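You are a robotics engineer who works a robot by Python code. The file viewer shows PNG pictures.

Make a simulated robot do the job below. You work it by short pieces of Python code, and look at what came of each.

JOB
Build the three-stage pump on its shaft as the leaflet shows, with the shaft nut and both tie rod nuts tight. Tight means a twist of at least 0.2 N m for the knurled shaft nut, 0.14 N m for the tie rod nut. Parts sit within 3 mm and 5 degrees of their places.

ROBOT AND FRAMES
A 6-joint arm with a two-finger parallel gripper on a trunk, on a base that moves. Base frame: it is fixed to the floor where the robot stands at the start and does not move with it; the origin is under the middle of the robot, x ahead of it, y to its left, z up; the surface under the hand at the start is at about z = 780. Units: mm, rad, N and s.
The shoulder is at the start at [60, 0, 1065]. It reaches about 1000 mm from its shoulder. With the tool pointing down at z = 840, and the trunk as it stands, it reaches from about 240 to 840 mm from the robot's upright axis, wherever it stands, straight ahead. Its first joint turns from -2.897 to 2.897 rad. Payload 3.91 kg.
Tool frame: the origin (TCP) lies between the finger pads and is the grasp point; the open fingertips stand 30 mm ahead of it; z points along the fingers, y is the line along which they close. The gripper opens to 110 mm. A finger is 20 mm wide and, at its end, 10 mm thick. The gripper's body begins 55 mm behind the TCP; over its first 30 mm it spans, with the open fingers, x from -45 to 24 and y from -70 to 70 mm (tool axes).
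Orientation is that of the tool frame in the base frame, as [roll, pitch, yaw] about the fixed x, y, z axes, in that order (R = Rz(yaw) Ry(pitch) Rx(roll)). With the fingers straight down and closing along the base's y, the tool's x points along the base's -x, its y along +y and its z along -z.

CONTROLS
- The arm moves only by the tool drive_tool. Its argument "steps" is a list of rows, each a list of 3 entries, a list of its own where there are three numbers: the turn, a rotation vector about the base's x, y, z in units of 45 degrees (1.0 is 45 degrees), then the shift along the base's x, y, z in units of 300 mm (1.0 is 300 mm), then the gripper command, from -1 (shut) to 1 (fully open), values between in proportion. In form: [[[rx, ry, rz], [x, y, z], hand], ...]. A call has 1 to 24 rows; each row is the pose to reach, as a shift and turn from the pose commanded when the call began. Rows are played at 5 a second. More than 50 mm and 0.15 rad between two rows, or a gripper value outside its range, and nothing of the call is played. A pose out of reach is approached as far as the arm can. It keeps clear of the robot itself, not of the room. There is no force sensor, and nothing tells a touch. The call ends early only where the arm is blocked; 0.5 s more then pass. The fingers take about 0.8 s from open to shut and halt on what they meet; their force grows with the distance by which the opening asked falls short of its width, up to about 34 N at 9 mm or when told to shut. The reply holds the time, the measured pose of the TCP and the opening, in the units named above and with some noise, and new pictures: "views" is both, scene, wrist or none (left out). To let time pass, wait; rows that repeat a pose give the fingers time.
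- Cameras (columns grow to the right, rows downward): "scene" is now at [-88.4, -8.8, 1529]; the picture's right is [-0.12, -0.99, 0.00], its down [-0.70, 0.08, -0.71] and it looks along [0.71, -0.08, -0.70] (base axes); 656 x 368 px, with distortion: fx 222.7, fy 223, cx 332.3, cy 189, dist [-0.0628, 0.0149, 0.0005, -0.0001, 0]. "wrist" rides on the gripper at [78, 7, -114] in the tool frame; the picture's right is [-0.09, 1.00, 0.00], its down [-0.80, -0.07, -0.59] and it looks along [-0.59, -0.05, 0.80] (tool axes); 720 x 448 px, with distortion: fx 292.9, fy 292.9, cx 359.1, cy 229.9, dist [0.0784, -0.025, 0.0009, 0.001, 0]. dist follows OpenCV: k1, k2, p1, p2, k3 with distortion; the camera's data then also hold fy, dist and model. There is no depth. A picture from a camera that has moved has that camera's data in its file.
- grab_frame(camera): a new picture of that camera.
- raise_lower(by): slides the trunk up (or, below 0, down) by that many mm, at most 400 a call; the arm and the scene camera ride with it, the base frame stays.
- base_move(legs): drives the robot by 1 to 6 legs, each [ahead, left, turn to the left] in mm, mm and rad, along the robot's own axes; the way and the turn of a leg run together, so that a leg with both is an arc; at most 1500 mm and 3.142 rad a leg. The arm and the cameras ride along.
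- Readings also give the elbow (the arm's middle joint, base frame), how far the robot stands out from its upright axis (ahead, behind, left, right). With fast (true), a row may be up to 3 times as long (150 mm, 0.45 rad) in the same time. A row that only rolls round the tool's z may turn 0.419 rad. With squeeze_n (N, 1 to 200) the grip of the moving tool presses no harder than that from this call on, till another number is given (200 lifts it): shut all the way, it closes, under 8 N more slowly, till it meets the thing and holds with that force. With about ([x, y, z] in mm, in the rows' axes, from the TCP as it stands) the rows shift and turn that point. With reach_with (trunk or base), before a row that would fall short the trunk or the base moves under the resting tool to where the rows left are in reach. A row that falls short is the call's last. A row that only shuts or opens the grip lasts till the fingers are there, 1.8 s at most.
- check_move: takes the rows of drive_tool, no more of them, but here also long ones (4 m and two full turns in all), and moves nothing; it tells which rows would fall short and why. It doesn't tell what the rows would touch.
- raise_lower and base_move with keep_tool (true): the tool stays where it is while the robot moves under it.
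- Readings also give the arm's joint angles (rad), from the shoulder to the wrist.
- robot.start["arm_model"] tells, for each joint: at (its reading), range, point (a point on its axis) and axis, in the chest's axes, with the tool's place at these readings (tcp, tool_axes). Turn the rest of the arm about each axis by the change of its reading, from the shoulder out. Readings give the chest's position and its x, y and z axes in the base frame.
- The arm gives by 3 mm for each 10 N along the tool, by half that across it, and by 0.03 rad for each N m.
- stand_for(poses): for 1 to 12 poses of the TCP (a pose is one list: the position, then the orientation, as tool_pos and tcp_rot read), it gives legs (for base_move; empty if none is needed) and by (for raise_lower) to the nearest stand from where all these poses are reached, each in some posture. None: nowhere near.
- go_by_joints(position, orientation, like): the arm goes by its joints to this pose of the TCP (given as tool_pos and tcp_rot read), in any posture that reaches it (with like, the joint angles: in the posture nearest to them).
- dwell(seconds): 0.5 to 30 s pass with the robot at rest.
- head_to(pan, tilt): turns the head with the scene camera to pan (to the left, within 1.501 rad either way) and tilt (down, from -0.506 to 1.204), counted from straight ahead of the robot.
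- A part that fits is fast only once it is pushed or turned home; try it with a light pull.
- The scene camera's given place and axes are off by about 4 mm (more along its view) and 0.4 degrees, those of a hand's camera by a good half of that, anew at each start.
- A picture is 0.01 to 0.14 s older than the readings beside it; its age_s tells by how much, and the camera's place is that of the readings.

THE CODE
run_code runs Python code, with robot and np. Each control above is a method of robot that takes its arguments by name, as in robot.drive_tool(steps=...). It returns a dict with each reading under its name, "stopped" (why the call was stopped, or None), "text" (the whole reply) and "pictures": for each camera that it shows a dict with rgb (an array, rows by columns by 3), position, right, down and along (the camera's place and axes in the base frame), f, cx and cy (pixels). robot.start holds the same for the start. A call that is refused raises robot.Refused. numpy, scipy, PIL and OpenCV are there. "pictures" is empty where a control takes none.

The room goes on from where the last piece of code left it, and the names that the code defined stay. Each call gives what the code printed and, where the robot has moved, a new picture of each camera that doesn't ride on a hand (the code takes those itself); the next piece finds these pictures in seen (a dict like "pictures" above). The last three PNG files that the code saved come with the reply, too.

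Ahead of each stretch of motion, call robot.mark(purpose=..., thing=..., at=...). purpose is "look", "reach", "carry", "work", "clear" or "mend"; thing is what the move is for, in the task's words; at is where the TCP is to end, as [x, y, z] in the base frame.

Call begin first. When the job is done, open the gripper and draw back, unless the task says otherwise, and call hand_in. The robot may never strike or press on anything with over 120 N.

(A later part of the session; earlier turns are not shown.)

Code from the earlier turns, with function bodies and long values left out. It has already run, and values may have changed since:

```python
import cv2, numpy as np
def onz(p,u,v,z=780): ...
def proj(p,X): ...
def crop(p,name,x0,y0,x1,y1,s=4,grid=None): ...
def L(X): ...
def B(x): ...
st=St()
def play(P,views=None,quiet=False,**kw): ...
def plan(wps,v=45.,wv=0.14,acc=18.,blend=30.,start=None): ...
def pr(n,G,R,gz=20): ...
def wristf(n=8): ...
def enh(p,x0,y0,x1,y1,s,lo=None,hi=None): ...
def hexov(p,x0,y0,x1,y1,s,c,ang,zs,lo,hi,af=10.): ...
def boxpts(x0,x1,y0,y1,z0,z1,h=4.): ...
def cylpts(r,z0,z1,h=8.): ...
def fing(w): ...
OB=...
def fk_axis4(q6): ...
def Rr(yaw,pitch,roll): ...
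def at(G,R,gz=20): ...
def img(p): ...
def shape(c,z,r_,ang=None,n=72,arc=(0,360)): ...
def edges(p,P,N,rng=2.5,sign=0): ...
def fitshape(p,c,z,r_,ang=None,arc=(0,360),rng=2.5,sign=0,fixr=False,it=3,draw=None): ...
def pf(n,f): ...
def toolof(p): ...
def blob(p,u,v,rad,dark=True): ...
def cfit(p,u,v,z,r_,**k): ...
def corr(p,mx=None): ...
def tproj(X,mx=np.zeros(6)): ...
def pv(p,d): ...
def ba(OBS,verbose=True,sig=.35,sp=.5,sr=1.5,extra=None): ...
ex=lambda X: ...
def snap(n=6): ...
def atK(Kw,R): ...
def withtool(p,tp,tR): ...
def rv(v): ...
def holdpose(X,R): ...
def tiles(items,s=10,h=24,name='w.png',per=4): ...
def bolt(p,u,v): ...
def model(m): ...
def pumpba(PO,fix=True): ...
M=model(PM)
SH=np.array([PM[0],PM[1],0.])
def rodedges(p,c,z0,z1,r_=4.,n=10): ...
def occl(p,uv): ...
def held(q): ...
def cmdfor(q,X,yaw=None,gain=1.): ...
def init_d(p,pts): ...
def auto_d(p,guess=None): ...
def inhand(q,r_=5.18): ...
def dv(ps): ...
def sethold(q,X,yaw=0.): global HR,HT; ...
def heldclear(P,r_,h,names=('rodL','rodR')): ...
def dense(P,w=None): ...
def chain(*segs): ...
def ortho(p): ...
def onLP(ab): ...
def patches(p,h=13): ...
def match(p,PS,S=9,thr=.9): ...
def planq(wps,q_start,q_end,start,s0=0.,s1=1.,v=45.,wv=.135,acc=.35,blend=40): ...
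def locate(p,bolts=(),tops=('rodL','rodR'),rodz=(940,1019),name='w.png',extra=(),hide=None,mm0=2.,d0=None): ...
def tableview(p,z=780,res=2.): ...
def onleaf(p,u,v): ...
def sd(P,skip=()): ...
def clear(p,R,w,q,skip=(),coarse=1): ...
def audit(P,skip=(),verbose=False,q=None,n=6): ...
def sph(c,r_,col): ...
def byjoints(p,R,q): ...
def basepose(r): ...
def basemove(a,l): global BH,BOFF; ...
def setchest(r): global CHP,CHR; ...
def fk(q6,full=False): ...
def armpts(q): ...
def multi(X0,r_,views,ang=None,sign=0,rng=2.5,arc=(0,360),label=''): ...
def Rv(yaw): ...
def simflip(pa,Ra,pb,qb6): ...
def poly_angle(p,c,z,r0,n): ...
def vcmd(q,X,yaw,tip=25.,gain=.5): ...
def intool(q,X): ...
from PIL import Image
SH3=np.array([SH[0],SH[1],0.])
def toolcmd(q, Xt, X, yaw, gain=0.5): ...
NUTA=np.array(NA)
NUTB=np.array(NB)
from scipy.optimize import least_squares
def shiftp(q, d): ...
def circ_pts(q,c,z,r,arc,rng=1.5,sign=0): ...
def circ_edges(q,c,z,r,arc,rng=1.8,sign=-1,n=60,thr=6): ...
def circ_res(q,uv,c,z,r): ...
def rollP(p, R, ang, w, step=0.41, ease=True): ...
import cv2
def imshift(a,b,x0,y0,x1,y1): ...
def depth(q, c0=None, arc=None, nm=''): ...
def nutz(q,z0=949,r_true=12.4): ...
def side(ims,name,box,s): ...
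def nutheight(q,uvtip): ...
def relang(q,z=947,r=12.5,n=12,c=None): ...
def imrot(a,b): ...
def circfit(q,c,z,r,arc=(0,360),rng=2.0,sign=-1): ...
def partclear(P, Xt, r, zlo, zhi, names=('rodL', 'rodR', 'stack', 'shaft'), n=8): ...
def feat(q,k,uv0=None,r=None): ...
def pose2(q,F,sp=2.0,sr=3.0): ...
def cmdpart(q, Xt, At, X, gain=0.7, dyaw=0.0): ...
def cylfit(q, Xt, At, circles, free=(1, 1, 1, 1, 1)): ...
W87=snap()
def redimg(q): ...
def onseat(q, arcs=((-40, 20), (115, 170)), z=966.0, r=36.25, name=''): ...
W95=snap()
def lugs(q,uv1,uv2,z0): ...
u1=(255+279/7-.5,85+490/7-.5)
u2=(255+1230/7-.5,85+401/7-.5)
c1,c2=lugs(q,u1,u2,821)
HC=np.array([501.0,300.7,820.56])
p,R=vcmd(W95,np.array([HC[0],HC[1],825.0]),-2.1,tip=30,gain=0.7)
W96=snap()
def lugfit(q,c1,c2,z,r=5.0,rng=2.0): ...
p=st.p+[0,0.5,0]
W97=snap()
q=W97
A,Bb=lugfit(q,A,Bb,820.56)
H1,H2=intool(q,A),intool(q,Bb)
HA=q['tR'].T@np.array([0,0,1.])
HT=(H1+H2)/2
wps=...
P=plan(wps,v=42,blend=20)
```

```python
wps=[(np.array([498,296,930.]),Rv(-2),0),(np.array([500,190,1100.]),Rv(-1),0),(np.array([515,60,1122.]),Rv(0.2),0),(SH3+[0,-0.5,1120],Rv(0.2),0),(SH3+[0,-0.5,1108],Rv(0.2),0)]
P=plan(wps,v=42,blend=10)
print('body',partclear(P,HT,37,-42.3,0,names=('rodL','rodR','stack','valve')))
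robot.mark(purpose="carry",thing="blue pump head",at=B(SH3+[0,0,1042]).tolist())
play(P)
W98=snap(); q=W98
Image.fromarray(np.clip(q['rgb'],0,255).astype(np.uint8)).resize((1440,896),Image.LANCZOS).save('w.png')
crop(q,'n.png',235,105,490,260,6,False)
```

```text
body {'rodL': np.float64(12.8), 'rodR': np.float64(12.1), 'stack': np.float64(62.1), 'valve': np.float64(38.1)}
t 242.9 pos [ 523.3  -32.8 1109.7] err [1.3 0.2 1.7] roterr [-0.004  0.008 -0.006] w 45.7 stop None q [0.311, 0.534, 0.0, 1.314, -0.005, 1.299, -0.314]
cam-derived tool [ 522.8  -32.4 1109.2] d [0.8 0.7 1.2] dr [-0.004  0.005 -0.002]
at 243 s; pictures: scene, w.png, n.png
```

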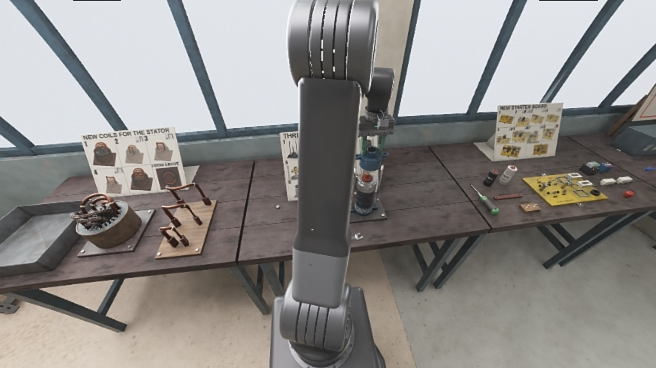

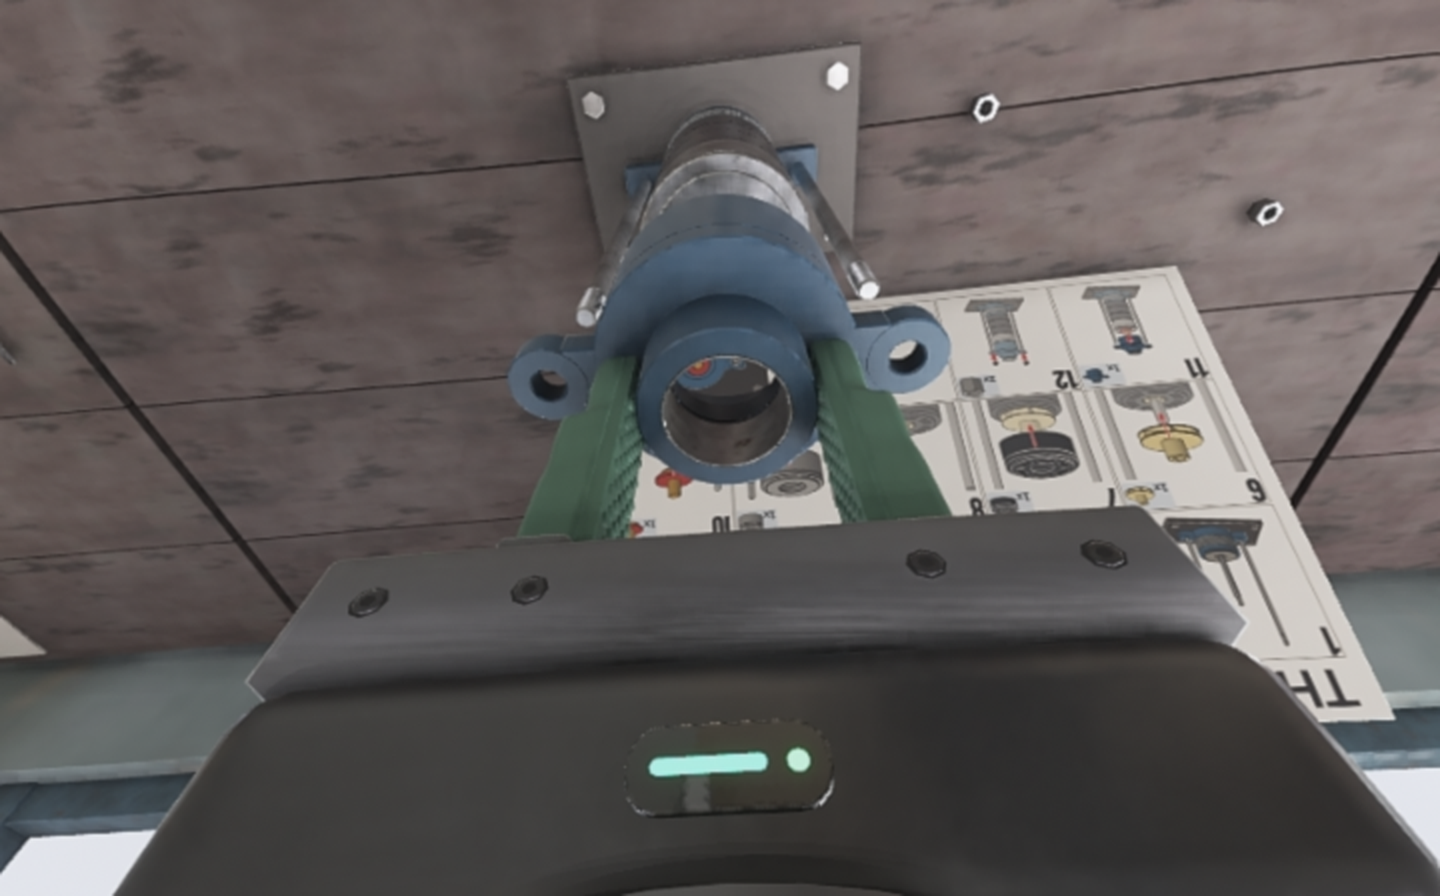

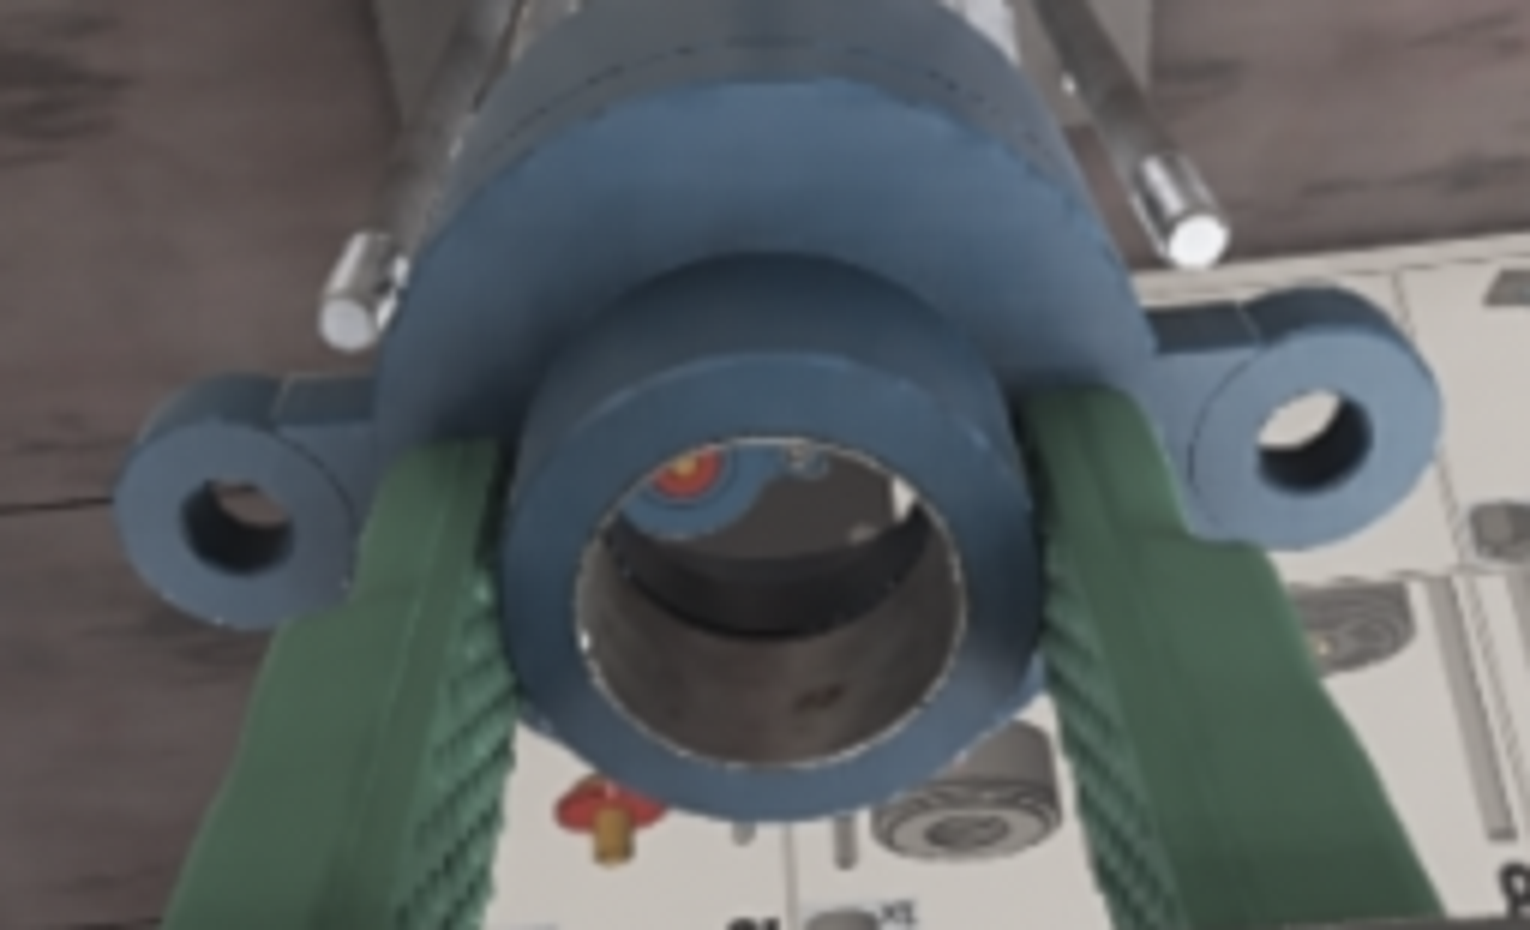

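```python
q=W98
F={k:feat(q,k) for k in ('bLN','bRN')}
F['rodR']=feat(q,'rodR',(235+348/6-.5,105+323/6-.5)); F['rodL']=feat(q,'rodL',(235+1197/6-.5,105+240/6-.5))
print(F,(235+348/6-.5,105+323/6-.5),(235+1197/6-.5,105+240/6-.5))
Q98=pose2(q,F)
zl=(q['tp']+q['tR']@HT)[2]
A,Bb=lugfit(q,q['tp']+q['tR']@H1,q['tp']+q['tR']@H2,zl); print(intool(q,A),intool(q,Bb))
for Hh,k in ((H1,'rodR'),(H2,'rodL')): print(k,Q98['tp']+Q98['tR']@Hh,M[k])
print('axis',Q98['tR']@HA)
```

```text
{'bLN': array([418.45,  37.57]), 'bRN': array([296.41,  52.29]), 'rodR': array([292.39, 158.74]), 'rodL': array([434.12, 144.9 ])} (292.5, 158.33333333333334) (434.0, 144.5)
pose2 [-1.1  -0.58  0.07  3.98  0.87 -1.15] res px [ 0.09  0.01  0.08 -0.06 -0.06 -0.02 -0.05  0.03]
lugs (array([522.19, -82.89,   5.13]), 68, 0.13) (array([522.48,  17.65,   5.04]), 55, 0.07) -> [ 521.778  -82.592 1076.381] [ 522.066   17.407 1076.381]
[  0.915 -50.058  33.031] [ 0.512 49.941 32.625]
rodR [ 520.703  -82.912 1075.508] [ 522.348  -82.591 1023.2  ]
rodL [ 521.272   17.086 1075.812] [ 521.623   17.406 1023.2  ]
axis [ 0.01  -0.003  1.   ]
at 243 s; pictures: none, as the robot has not moved
```

```python
H1=(H1+np.array([0.9,-50.0,33.5]))/2; H2=(H2+np.array([0.5,50.0,33.3]))/2; HT=(H1+H2)/2
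def lugerr(Q):
    a=Q['tp']+Q['tR']@H1; b=Q['tp']+Q['tR']@H2
    dy=((M['rodR'][0]-a[0])-(M['rodL'][0]-b[0]))/100
    print('R',np.round(a,2),'L',np.round(b,2),'yaw to add',round(dy,4),'axis',np.round(Q['tR']@HA,4)); return dy
dy=lugerr(Q98)
p,R=cmdpart(Q98,HT,HA,SH3+[0,0,1036.5],gain=0.6,dyaw=dy)
play(plan([(p,R,0)],v=16,acc=9))
W99=snap(); q=W99
crop(q,'n.png',235,85,490,240,6,False)
def rodE(q,k,zs,r=4.0,rng=2.5):
    cam=L(q['position']); c=np.array(M[k][:2]); v=c-cam[:2]; dist=np.linalg.norm(v); v/=dist
    out=[]
    for s in (1,-1):
        n=s*np.array([-v[1],v[0]])*np.sqrt(1-(r/dist)**2)-v*r/dist
        Pp=np.array([[*(c+r*n),z] for z in zs]); N=np.tile([*n,0],(len(zs),1))
        uv,nn,sg=edges(q,Pp,N,rng=rng,sign=0); out.append((Pp,uv,nn,sg))
    return out
for k in ('rodR','rodL'):
    for Pp,uv,nn,sg in rodE(q,k,np.arange(960,1022,6.)):
        print(k,np.round(((uv-proj(q,np.array([B(a) for a in Pp])))*nn).sum(1),1),np.round(sg))
```

```text
R [ 520.65  -82.95 1075.65] L [ 521.14   17.05 1075.89] yaw to add 0.0121 axis [ 0.01  -0.003  1.   ]
t 244.1 pos [ 523.8  -32.6 1069. ] err [0.9 0.1 0.3] roterr [-0.004  0.004  0.002] w 45.7 stop None q [0.309, 0.572, 0.0, 1.375, -0.003, 1.19, -0.33]
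cam-derived tool [ 524.   -30.9 1070. ] d [1.1 1.7 1.2] dr [-0.001  0.004  0.005]
rodR [ 1.3  1.   1.1  1.4 -0.4  1.2  1.9  1.6 -1.   1.4 -0.4] [12. 12. 15. 13. 12.  7. 15. 18.  4. 13. 10.]
rodR [-1.9 -2.5 -2.3 -1.8 -1.8 -2.5 -2.3 -2.5 -2.3  2.5 -0.4] [ 2.  5. 12. 17. 10.  5.  9. 69. 77. 12.  4.]
rodL [-2.  -2.5 -2.3 -2.  -2.  -2.  -2.1 -1.4 -1.7  2.5  0.9] [18.  9. 22. 23. 18. 25. 21. 22. 23.  4. 18.]
rodL [ 1.6  1.5 -0.2  0.1  1.8  1.4  1.6 -2.5 -1.   0.  -1.3] [11. 14. 24. 24.  9. 19. 18. 52.  4. 27.  9.]
at 244 s; pictures: scene, n.png
```

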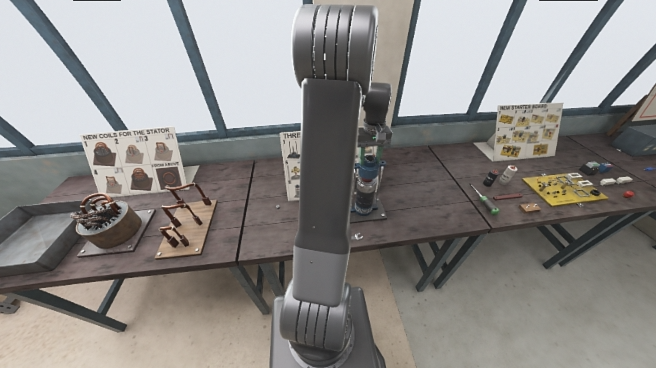

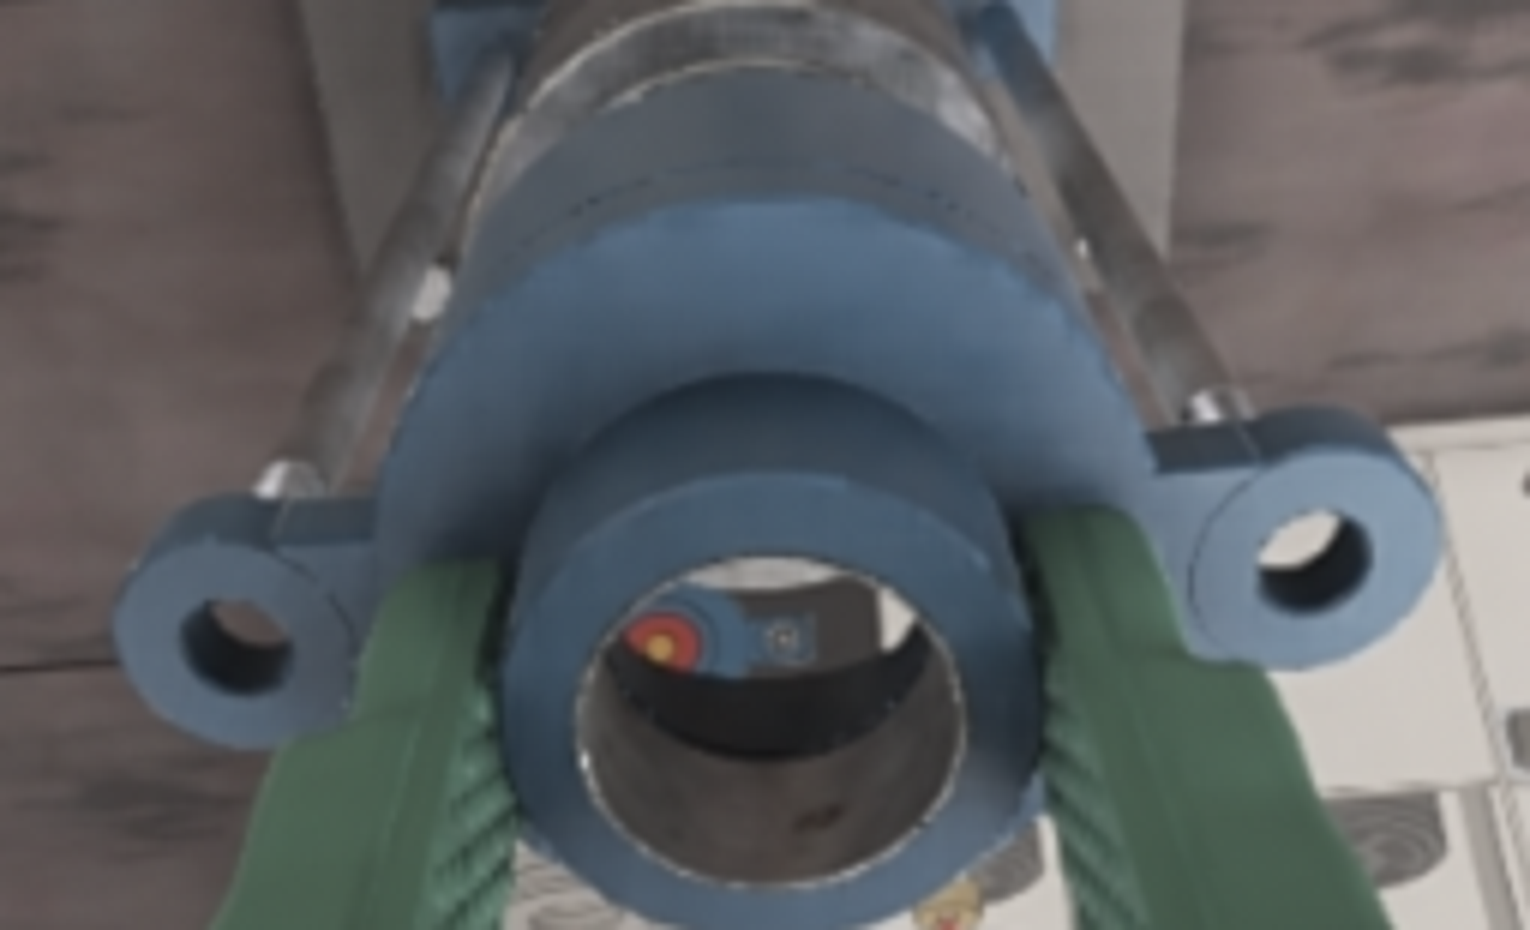

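```python
def pose3(q,F,rods,zs,d0=None,extra=None,sp=2.0,sr=3.0):
    d=np.zeros(6) if d0 is None else np.array(d0,float)
    for it in range(3):
        o=shiftp(q,d); D=[]
        for k in rods:
            for Pp,uv,nn,sg in rodE(o,k,zs,rng=2.5 if it==0 else 1.3):
                ok=np.abs(sg)>8; D.append((np.array([B(a) for a in Pp])[ok],uv[ok],nn[ok]))
        def res(d):
            o=shiftp(q,d)
            return np.concatenate([((proj(o,X)-uv)*nn).sum(1)/0.5 for X,uv,nn in D if len(X)]+[(proj(o,B(np.array(M[k])))[0]-uv)/0.35 for k,uv in F.items()]+([extra(o)] if extra else [])+[np.array(d[:3])/sp,np.array(d[3:])/sr])
        so=least_squares(res,d,loss='soft_l1',f_scale=0.7,jac='3-point'); d=so.x
    print('pose3',np.round(d,2),'n',len(so.fun),'med',np.round(np.median(abs(so.fun)),2))
    o=shiftp(q,d); o['dd']=d
    return o
zs=np.arange(930,1003,4.)
F98={k:F[k] for k in ('bLN','bRN')}
lugerr(pose3(W98,F98,('rodL','rodR'),zs,d0=[-1.1,-0.58,0.07,3.98,0.87,-1.15]))
q=W99
F={k:feat(q,k) for k in ('bLN','bRN')}
Q99=pose3(q,F,('rodL','rodR'),zs,d0=[-1,-1.2,0,3,1,-1]); dy=lugerr(Q99)
for nm,Q in (('98',Q98),('99',Q99)):
    for k in ('rodR','rodL'):
        cam=L(Q['position']); v=cam[:2]-M[k][:2]; v/=np.linalg.norm(v)
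        zz=np.arange(998,1012,0.25); uv=proj(Q,np.array([B(np.r_[M[k][:2]+4*v,z]) for z in zz]))
        I=cv2.remap(np.float32(Q['rgb']).mean(2),np.float32(uv[:,:1]),np.float32(uv[:,1:]),cv2.INTER_CUBIC)[:,0]
        print(nm,k,'thread start',zz[np.argmax(np.gradient(I))])
```

```text
pose3 [-1.49 -0.31 -0.07  3.53 -0.75 -0.19] n 70 med 0.6
R [ 520.36  -82.7  1075.52] L [ 520.75   17.3  1075.72] yaw to add 0.0111 axis [ 0.008 -0.003  1.   ]
pose3 [-2.16 -0.13  0.33  2.95 -1.93 -0.91] n 72 med 0.42
R [ 522.12  -81.01 1036.64] L [ 520.61   18.98 1036.95] yaw to add -0.0079 axis [-0.001 -0.004  1.   ]
98 rodR thread start 1002.25
98 rodL thread start 1003.25
99 rodR thread start 1002.0
99 rodL thread start 1001.75
at 244 s; pictures: none, as the robot has not moved
```

```python
p,R=cmdpart(Q99,HT,HA,SH3+[0,0,1036.0],gain=0.5,dyaw=-0.006)
play([(p,R,0),(p+[0,0,-3],R,0),(p+[0,0,-7],R,0)])
W100=snap(); q=W100
F={k:feat(q,k) for k in ('bLN','bRN')}
Q100=pose3(q,F,('rodL','rodR'),zs,d0=[-1.5,-0.5,0,3,0,-1]); dy=lugerr(Q100)
crop(q,'n.png',235,85,490,240,6,False)
```

```text
t 245.0 pos [ 525.6  -31.6 1061.5] err [2.1 2.6 0.6] roterr [ 0.002  0.005 -0.001] w 45.7 stop None q [0.312, 0.583, 0.0, 1.381, -0.002, 1.176, -0.325]
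cam-derived tool [ 523.6  -33.8 1063.8] d [0.1 0.4 2.8] dr [0.003 0.005 0.001]
pose3 [ -3.97  -0.24   0.09   5.74 -10.25  -0.71] n 63 med 0.85
R [ 519.6   -83.8  1029.96] L [ 519.11   16.2  1030.72] yaw to add 0.0023 axis [-0.008 -0.008  1.   ]
at 245 s; pictures: scene, n.png
```

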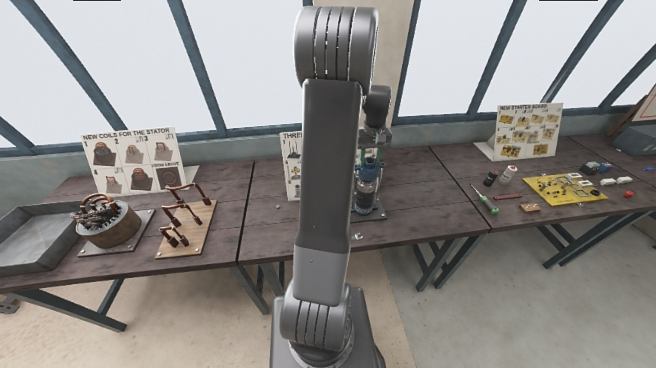

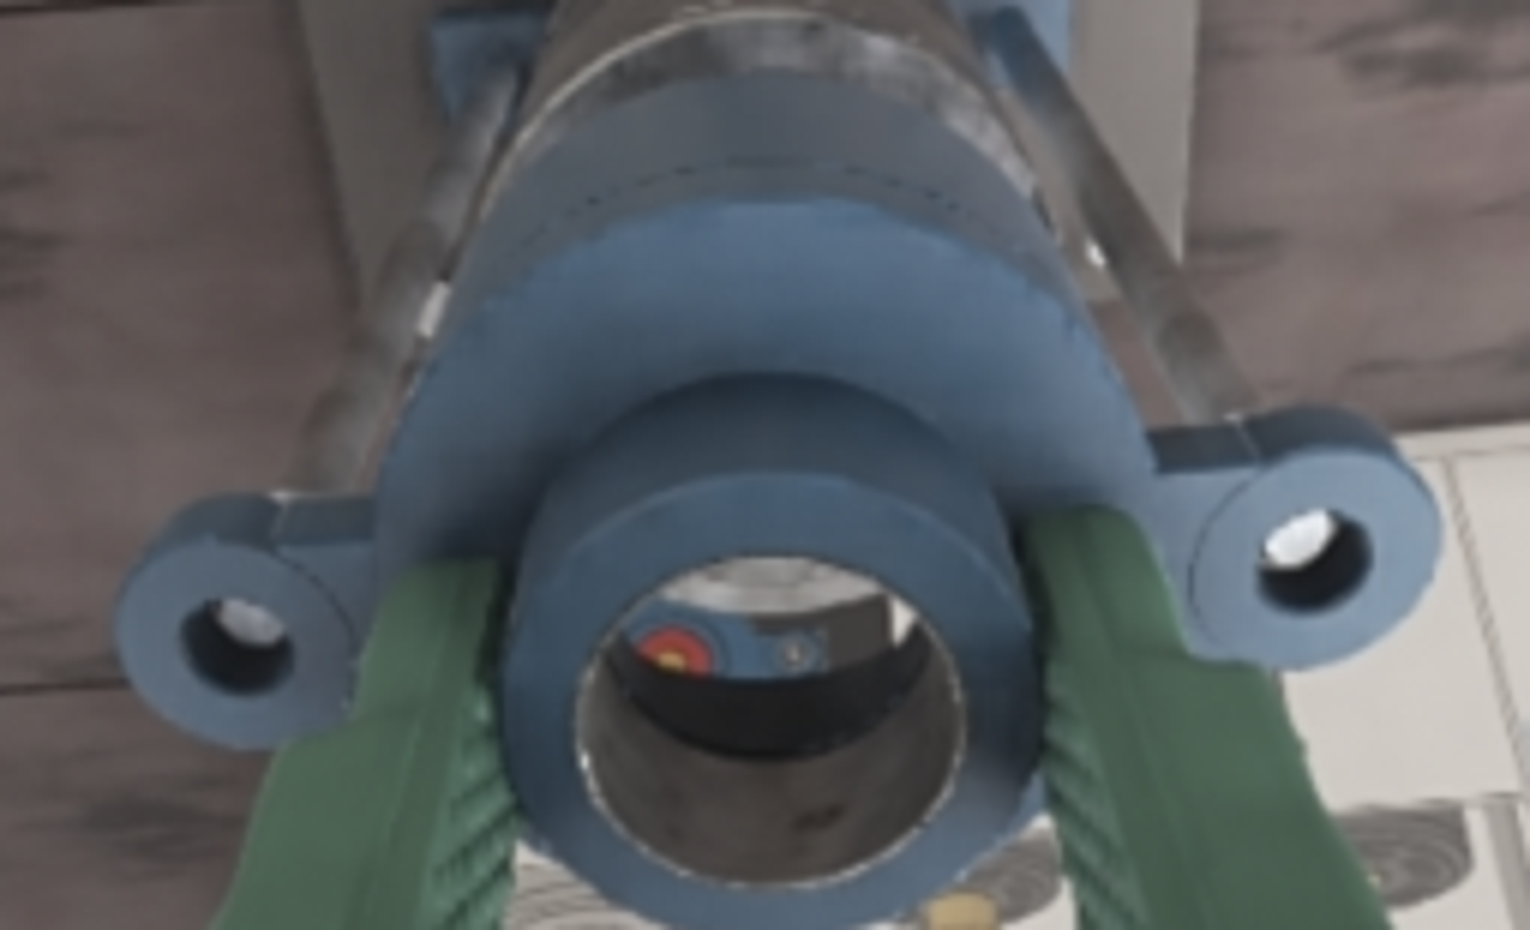

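```python
p=st.p.copy()
play([(p+[0,0,-5],st.R,0),(p+[0,0,-11.5],st.R,0),(p+[0,0,-15],st.R,0)])
W101=snap(); q=W101
crop(q,'n.png',235,85,490,240,6,False)
side([q],'n2.png',(250,160,300,210),14);side([q],'n3.png',(435,150,485,200),14)
```

```text
t 245.9 pos [ 523.9  -33.6 1046.9] err [0.4 0.6 1. ] roterr [ 0.002  0.005 -0.001] w 45.7 stop None q [0.312, 0.602, 0.0, 1.398, -0.002, 1.138, -0.326]
cam-derived tool [ 524.4  -34.5 1047.9] d [ 0.9 -0.3  1.9] dr [0.002 0.005 0.   ]
at 246 s; pictures: scene, n.png, n2.png, n3.png
```

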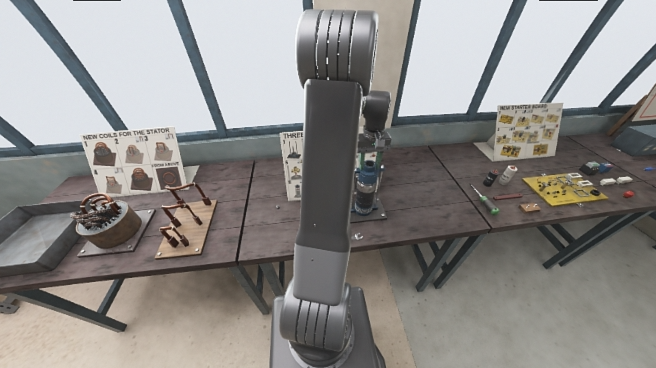

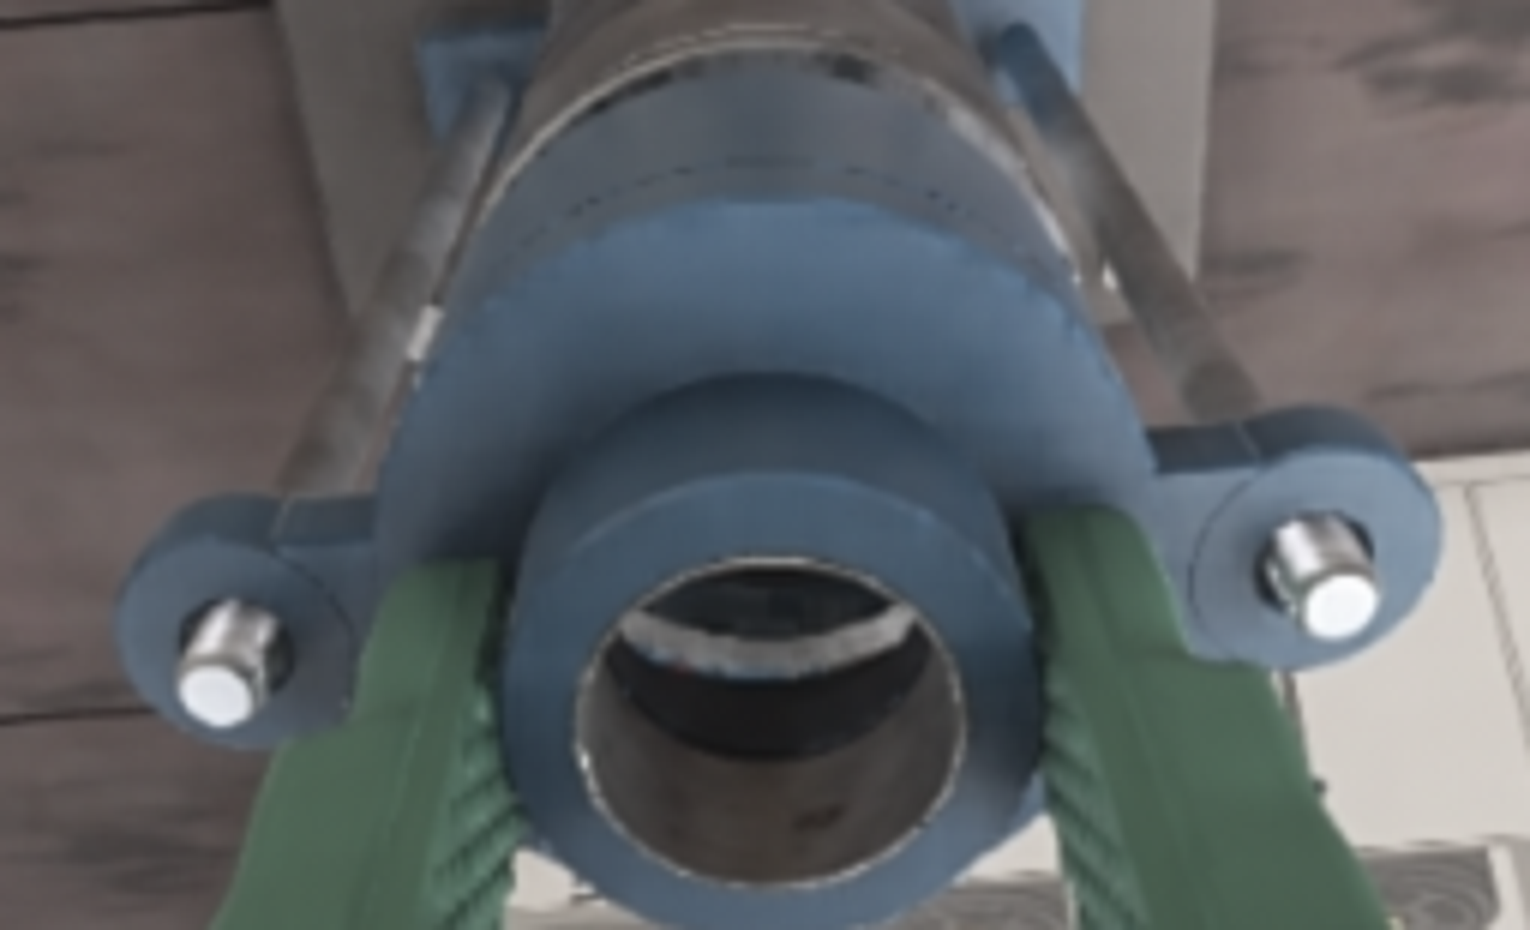

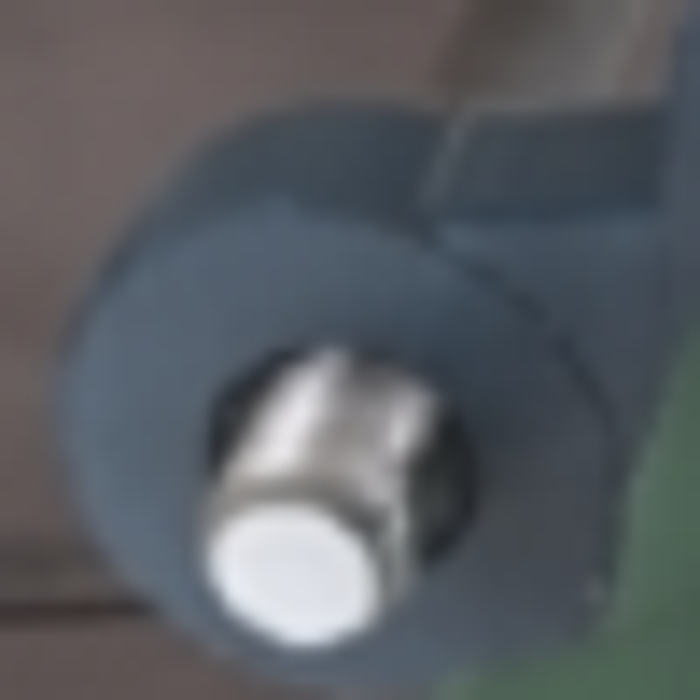

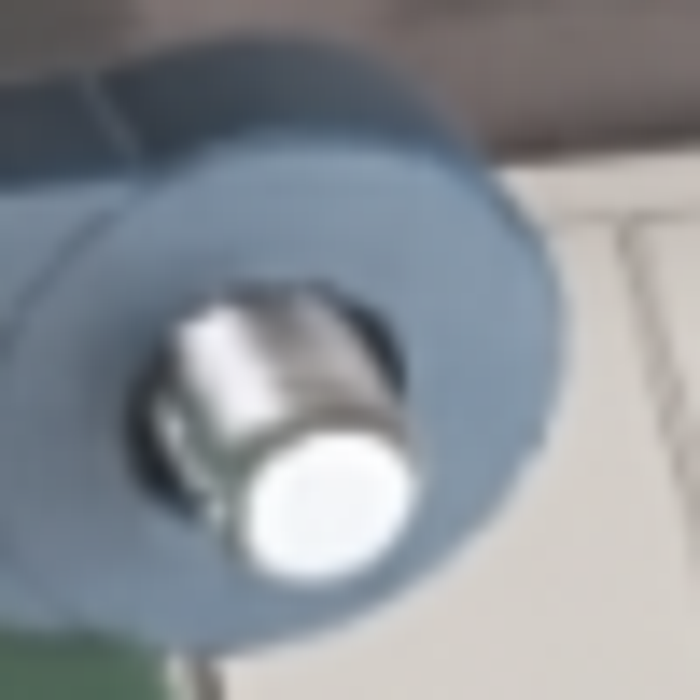

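```python
def rodtops(q,uR,uL):
    F={k:feat(q,k) for k in ('bLN','bRN')}
    for k,u in (('rodR',uR),('rodL',uL)):
        f=fitshape(q,L(onz(q,*u,1023.2))[:2],1023.2,3.1,rng=1.0,sign=-1); F[k]=f['uv']
    return F
F=rodtops(q,(250+293/14-.5,160+574/14-.5),(435+328/14-.5,150+505/14-.5)); print(F)
Q101=pose2(q,F); dy=lugerr(Q101)
Q=Q101
hb=Q['tp']+Q['tR']@(HT-42.3*HA); print('head bottom',hb)
for nm,z,r,arc,sg in (('seat rim',966,36.3,(120,240),-1),('seat spigot far',969.5,30.3,(-25,25),1),('seat rim far',966,36.3,(-15,15),-1),('head bottom',hb[2],36.3,(120,240),1)):
    uv=circ_edges(Q,SH,z,r,arc,rng=2.5,sign=sg,n=13,thr=4)
    X=np.array([L(onz(Q,u,v,z))[:2]-SH[:2] for u,v in uv])
    if len(X): print(nm,np.round(np.degrees(np.arctan2(X[:,1],X[:,0]))).astype(int),np.round(np.linalg.norm(X,axis=1),1))
```

```text
{'bLN': array([428.13,  39.52]), 'bRN': array([285.91,  54.75]), 'rodR': array([270.53, 200.62]), 'rodL': array([457.89, 185.68])}
pose2 [-1.75  1.9  -0.23  2.98  0.18  0.06] res px [ 0.05 -0.02  0.09 -0.   -0.03  0.02 -0.01 -0.03]
R [ 522.32  -82.55 1013.95] L [ 521.8    17.45 1014.3 ] yaw to add 0.002 axis [ 0.003 -0.004  1.   ]
head bottom [521.933 -32.379 971.826]
seat rim [ 120  138  148  157  166 -166 -157 -148 -138 -129] [37.7 37.7 36.1 35.5 36.5 35.6 35.8 37.7 37.5 37.1]
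seat spigot far [-25 -21 -17 -14 -10  -6  -2   2   6  10  14  17  21] [28.2 28.2 28.2 28.2 28.2 28.2 28.3 28.4 28.2 28.4 28.4 28.3 28.6]
seat rim far [-15 -13 -10  -8  -6  -3  -1   1   3   6   8  10  13] [35.3 35.1 35.5 35.6 35.6 35.5 35.6 35.7 35.6 35.3 35.4 35.2 35. ]
head bottom [ 120  129  138  148 -166 -157 -148 -138] [36.5 36.6 36.6 37.7 37.7 37.7 37.5 36.9]
at 246 s; pictures: none, as the robot has not moved
```

```python
p=st.p+[-0.8,0.5,0]
play([(p+[0,0,-1.5],st.R,0),(p+[0,0,-5],st.R,0),(p+[0,0,-8.3],st.R,0)])
W102=snap(); q=W102
o=shiftp(q,[-1.7,1.2,0,3,0,0])
def brightspot(q,uv,rad=7):
    g=np.float32(q['rgb']).min(2); u,v=int(round(uv[0])),int(round(uv[1])); w=g[v-rad-4:v+rad+5,u-rad-4:u+rad+5]
    m=(w>0.5*(w.max()+np.median(w))).astype(np.uint8); m=cv2.morphologyEx(m,cv2.MORPH_OPEN,np.ones((5,5),np.uint8))
    n,lab,stt,cen=cv2.connectedComponentsWithStats(m)
    if n<2: return np.array(uv)
    k=1+np.argmin(np.linalg.norm(cen[1:]-(rad+4),axis=1)); return cen[k]+[u-rad-4,v-rad-4]
uR=brightspot(q,proj(o,B(M['rodR']))[0]); uL=brightspot(q,proj(o,B(M['rodL']))[0]); print(uR,uL)
F=rodtops(q,uR,uL); print(F)
Q102=pose2(q,F); dy=lugerr(Q102)
crop(q,'n.png',235,85,490,240,6,False)
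```

```text
t 246.8 pos [ 525.2  -32.6 1038.7] err [2.5 1.  1.1] roterr [ 0.002  0.005 -0.001] w 45.7 stop None q [0.311, 0.611, 0.0, 1.41, -0.002, 1.121, -0.325]
cam-derived tool [ 523.3  -33.1 1038.7] d [0.5 0.6 1.1] dr [0.001 0.005 0.001]
[266.789 207.579] [460.481 192.864]
{'bLN': array([428.65,  40.6 ]), 'bRN': array([284.26,  55.96]), 'rodR': array([266.7 , 207.83]), 'rodL': array([460.37, 192.49])}
pose2 [-0.94  0.96  2.22  3.75  0.06 -0.44] res px [ 0.11 -0.03  0.02  0.04 -0.06 -0.03  0.01  0.03]
R [ 521.98  -82.03 1007.26] L [ 521.45   17.97 1007.66] yaw to add 0.0019 axis [ 0.003 -0.004  1.   ]
at 247 s; pictures: scene, n.png
```

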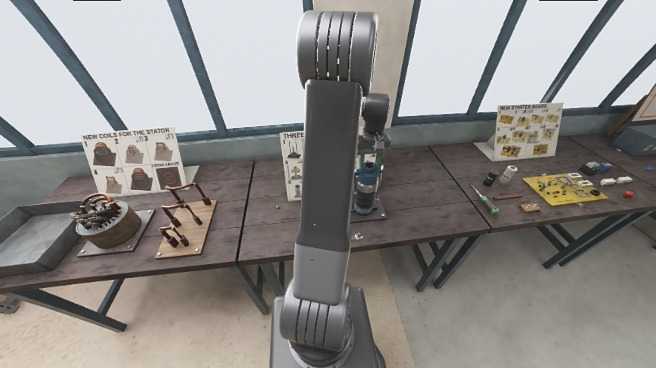

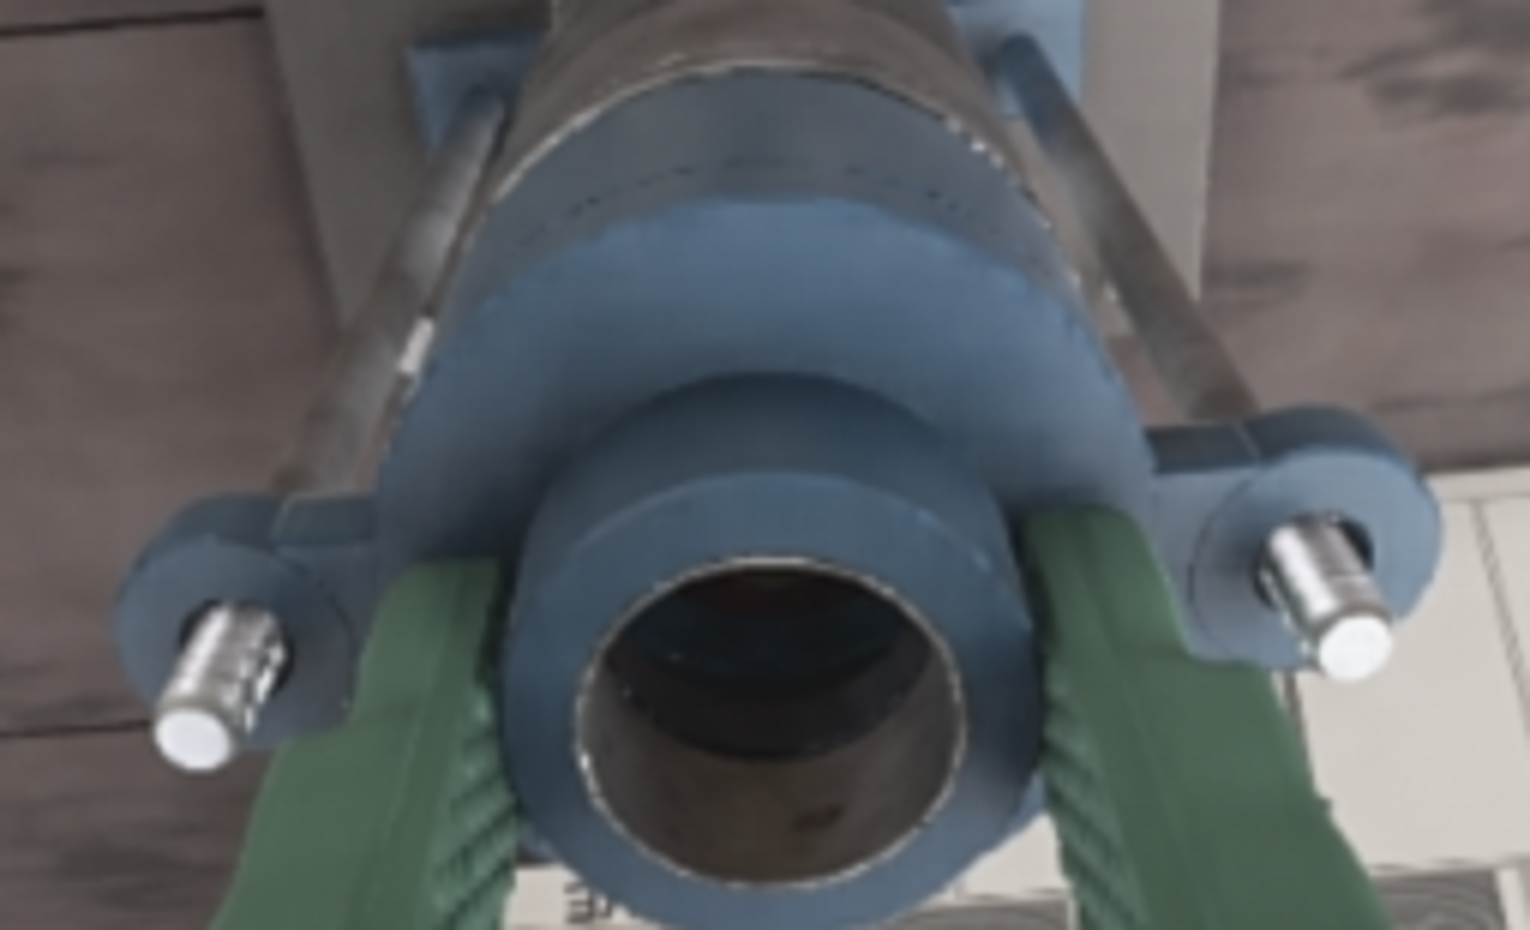

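```python
p=st.p+[0,0,1.5]
robot.mark(purpose="clear",thing="blue pump head",at=B(p+[0,0,45]).tolist())
play([(p,st.R,55),(p+[0,0,14],st.R,55),(p+[0,0,42],st.R,55)])
W103=snap(); q=W103
crop(q,'n.png',235,85,490,240,6,False)
def ontoolx(q,u,v,x=10.0):
    a=intool(q,L(q['position'])); b=intool(q,L(onz(q,u,v,q['tp'][2]-30))); t=(x-a[0])/(b[0]-a[0]); return a+t*(b-a)
crop(W87,'n2.png',385,160,465,270,10,False)
```

```text
t 248.1 pos [ 523.6  -34.  1081.4] err [ 0.9 -0.3  0.3] roterr [ 0.002  0.005 -0.001] w 55.0 stop None q [0.312, 0.559, 0.0, 1.358, -0.002, 1.223, -0.325]
cam-derived tool [ 523.2  -32.2 1082.1] d [0.5 1.5 1. ] dr [0.001 0.004 0.001]
at 248 s; pictures: scene, n.png, n2.png
```

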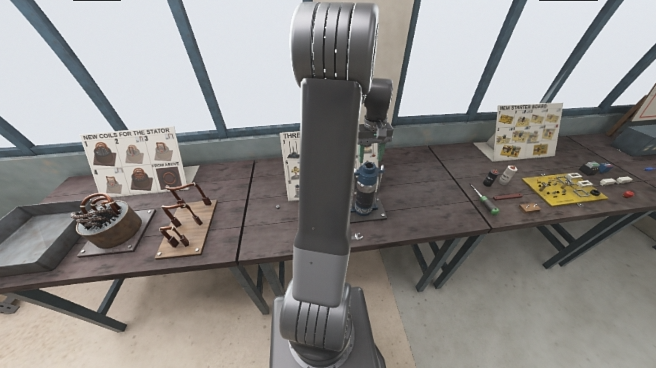

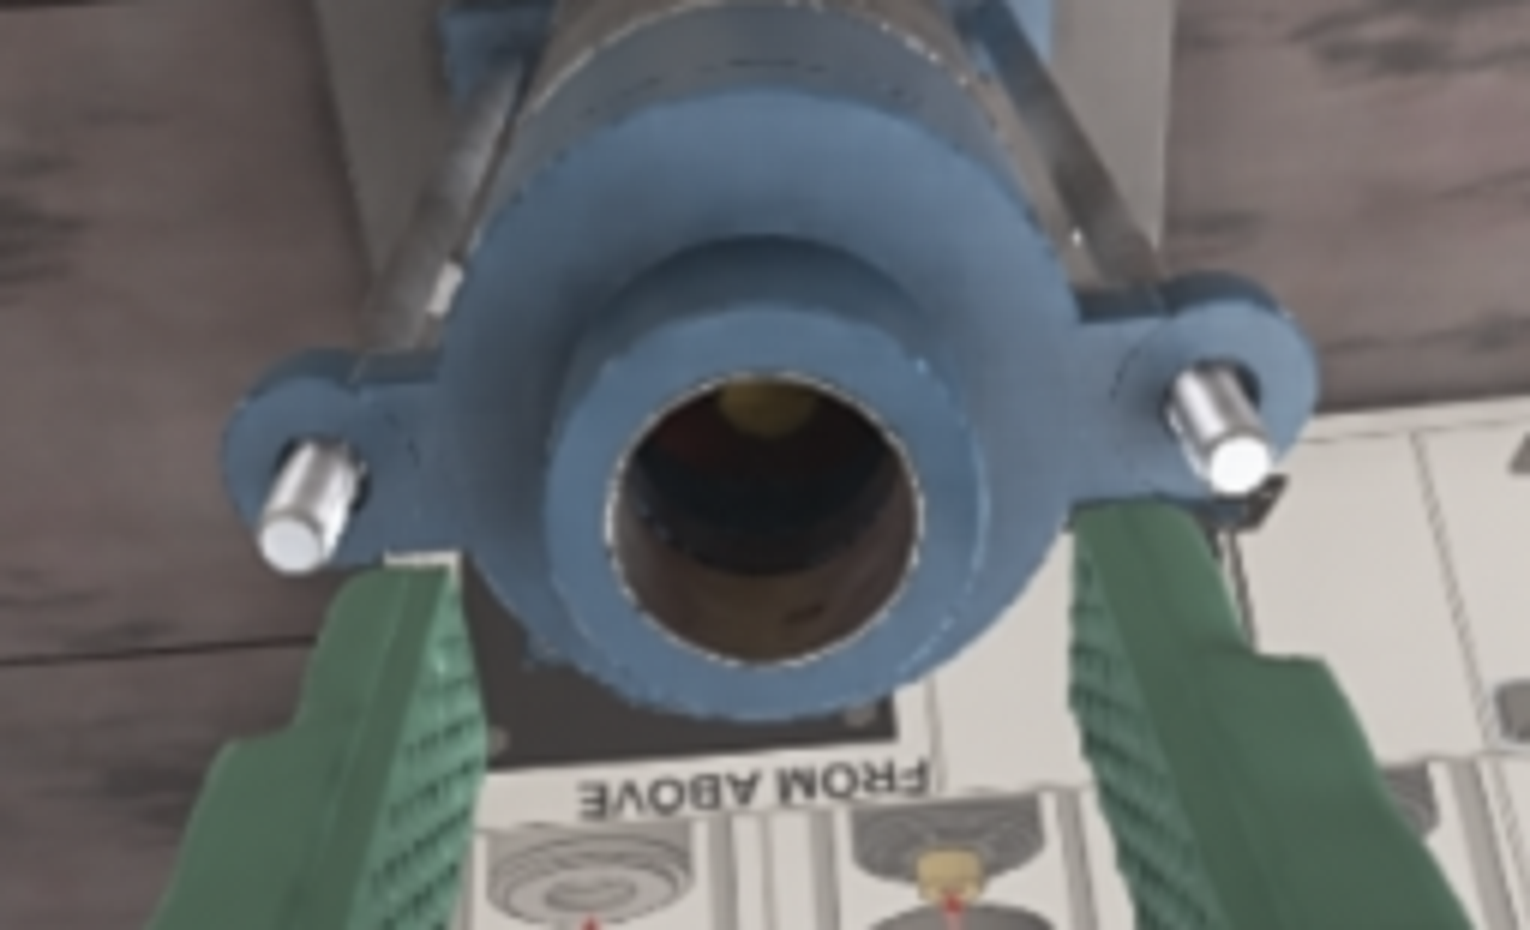

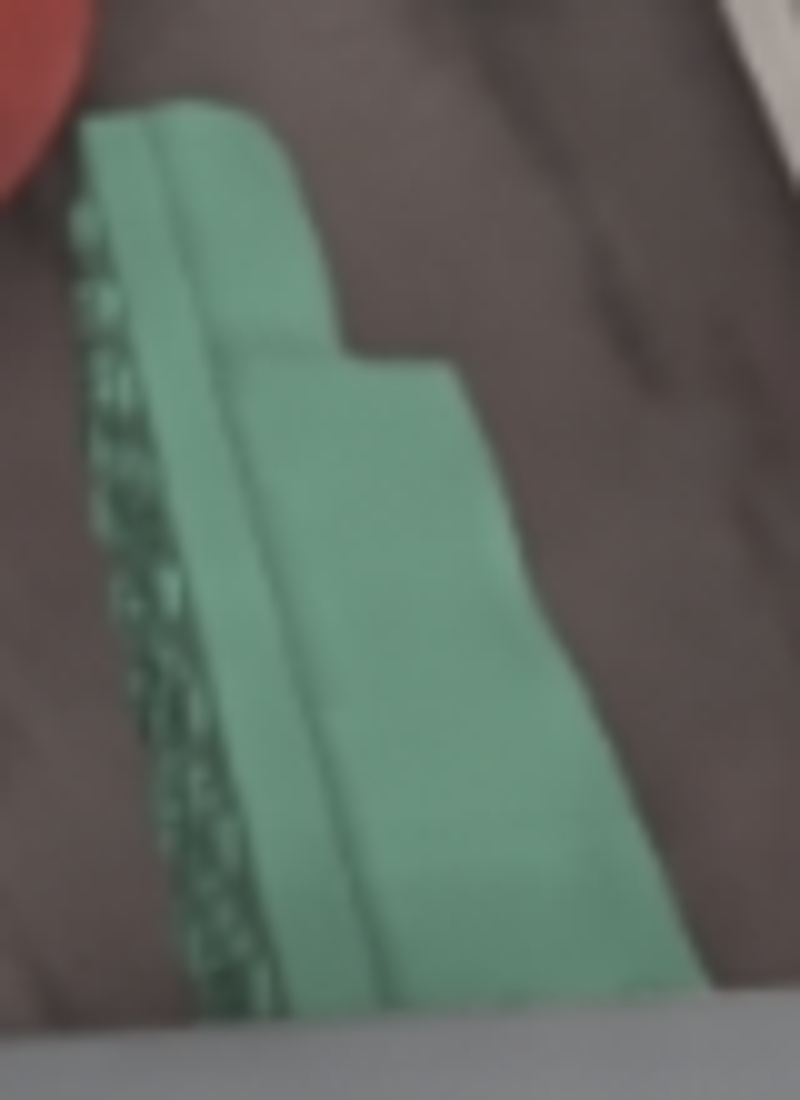

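```python
for nm,(u,v) in dict(tip_in=(82,120),tip_out=(285,140),step_in=(343,352),step_out=(453,362),knee=(540,600),top=(712,985),in_top=(295,1015)).items():
    print(nm,[np.round(ontoolx(W87,385+u/10-.5,160+v/10-.5,x),1) for x in (9,10)])
q=W103
F=rodtops(q,(235+293/6-.5,85+545/6-.5),(235+1240/6-.5,85+466/6-.5)); Q103=pose2(q,F)
for z in (1029,1030.5,1032): print(z,circfit(Q103,SH,z,15.5,sign=1),circfit(Q103,SH,z,22.6,arc=(110,250),sign=-1))
for z in (1006.5,1008): print(z,circfit(Q103,SH,z,36.3,arc=(130,230),sign=-1))
# tie nuts in earlier close pictures
for nm,X in (('W50',NUTB),('W51',NUTB),('W95',NUTB),('W96',NUTA),('W95',NUTA)):
    w=globals()[nm]; uv=proj(w,B(np.array(X)))[0]
    crop(w,nm+str(int(X[1]))+'.png',int(uv[0])-25,int(uv[1])-28,int(uv[0])+25,int(uv[1])+22,12,False)
ims=[Image.open(n) for n in ('W50135.png','W51135.png','W95135.png','W96332.png','W95332.png')]
o=Image.new('RGB',(1800,1200))
for i,im in enumerate(ims): o.paste(im,((i%3)*600,(i//3)*600))
o.save('n.png')
```

```text
tip_in [array([ 9. , 16.9, 30.5]), array([10. , 16.7, 28.4])]
tip_out [array([ 9. , 26.9, 26.1]), array([10. , 26.6, 24. ])]
step_in [array([ 9. , 26.2,  4.1]), array([10. , 25.9,  2.4])]
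step_out [array([ 9. , 30.8,  2.4]), array([10. , 30.5,  0.7])]
knee [array([  9. ,  30.5, -16.7]), array([ 10. ,  30.2, -18.1])]
top [array([  9. ,  31.1, -39.6]), array([ 10. ,  30.7, -40.7])]
in_top [array([  9. ,  17.3, -39.8]), array([ 10. ,  17.1, -40.9])]
pose2 [-2.37  0.35  0.02  3.34  0.8  -0.28] res px [ 0.06 -0.02  0.09 -0.03 -0.05  0.02 -0.03 -0.02]
1029 (array([521.53, -31.91,  15.47]), 72, 0.06) (array([521.66, -31.63,  22.78]), 66, 0.17)
1030.5 (array([520.82, -31.88,  15.34]), 72, 0.06) (array([520.94, -31.62,  22.56]), 66, 0.19)
1032 (array([520.11, -31.84,  15.2 ]), 72, 0.06) (array([520.22, -31.57,  22.34]), 67, 0.19)
1006.5 (array([521.48, -31.83,  36.21]), 54, 0.06)
1008 (array([520.82, -31.78,  35.88]), 55, 0.06)
at 248 s; pictures: W96332.png, W95332.png, n.png
```

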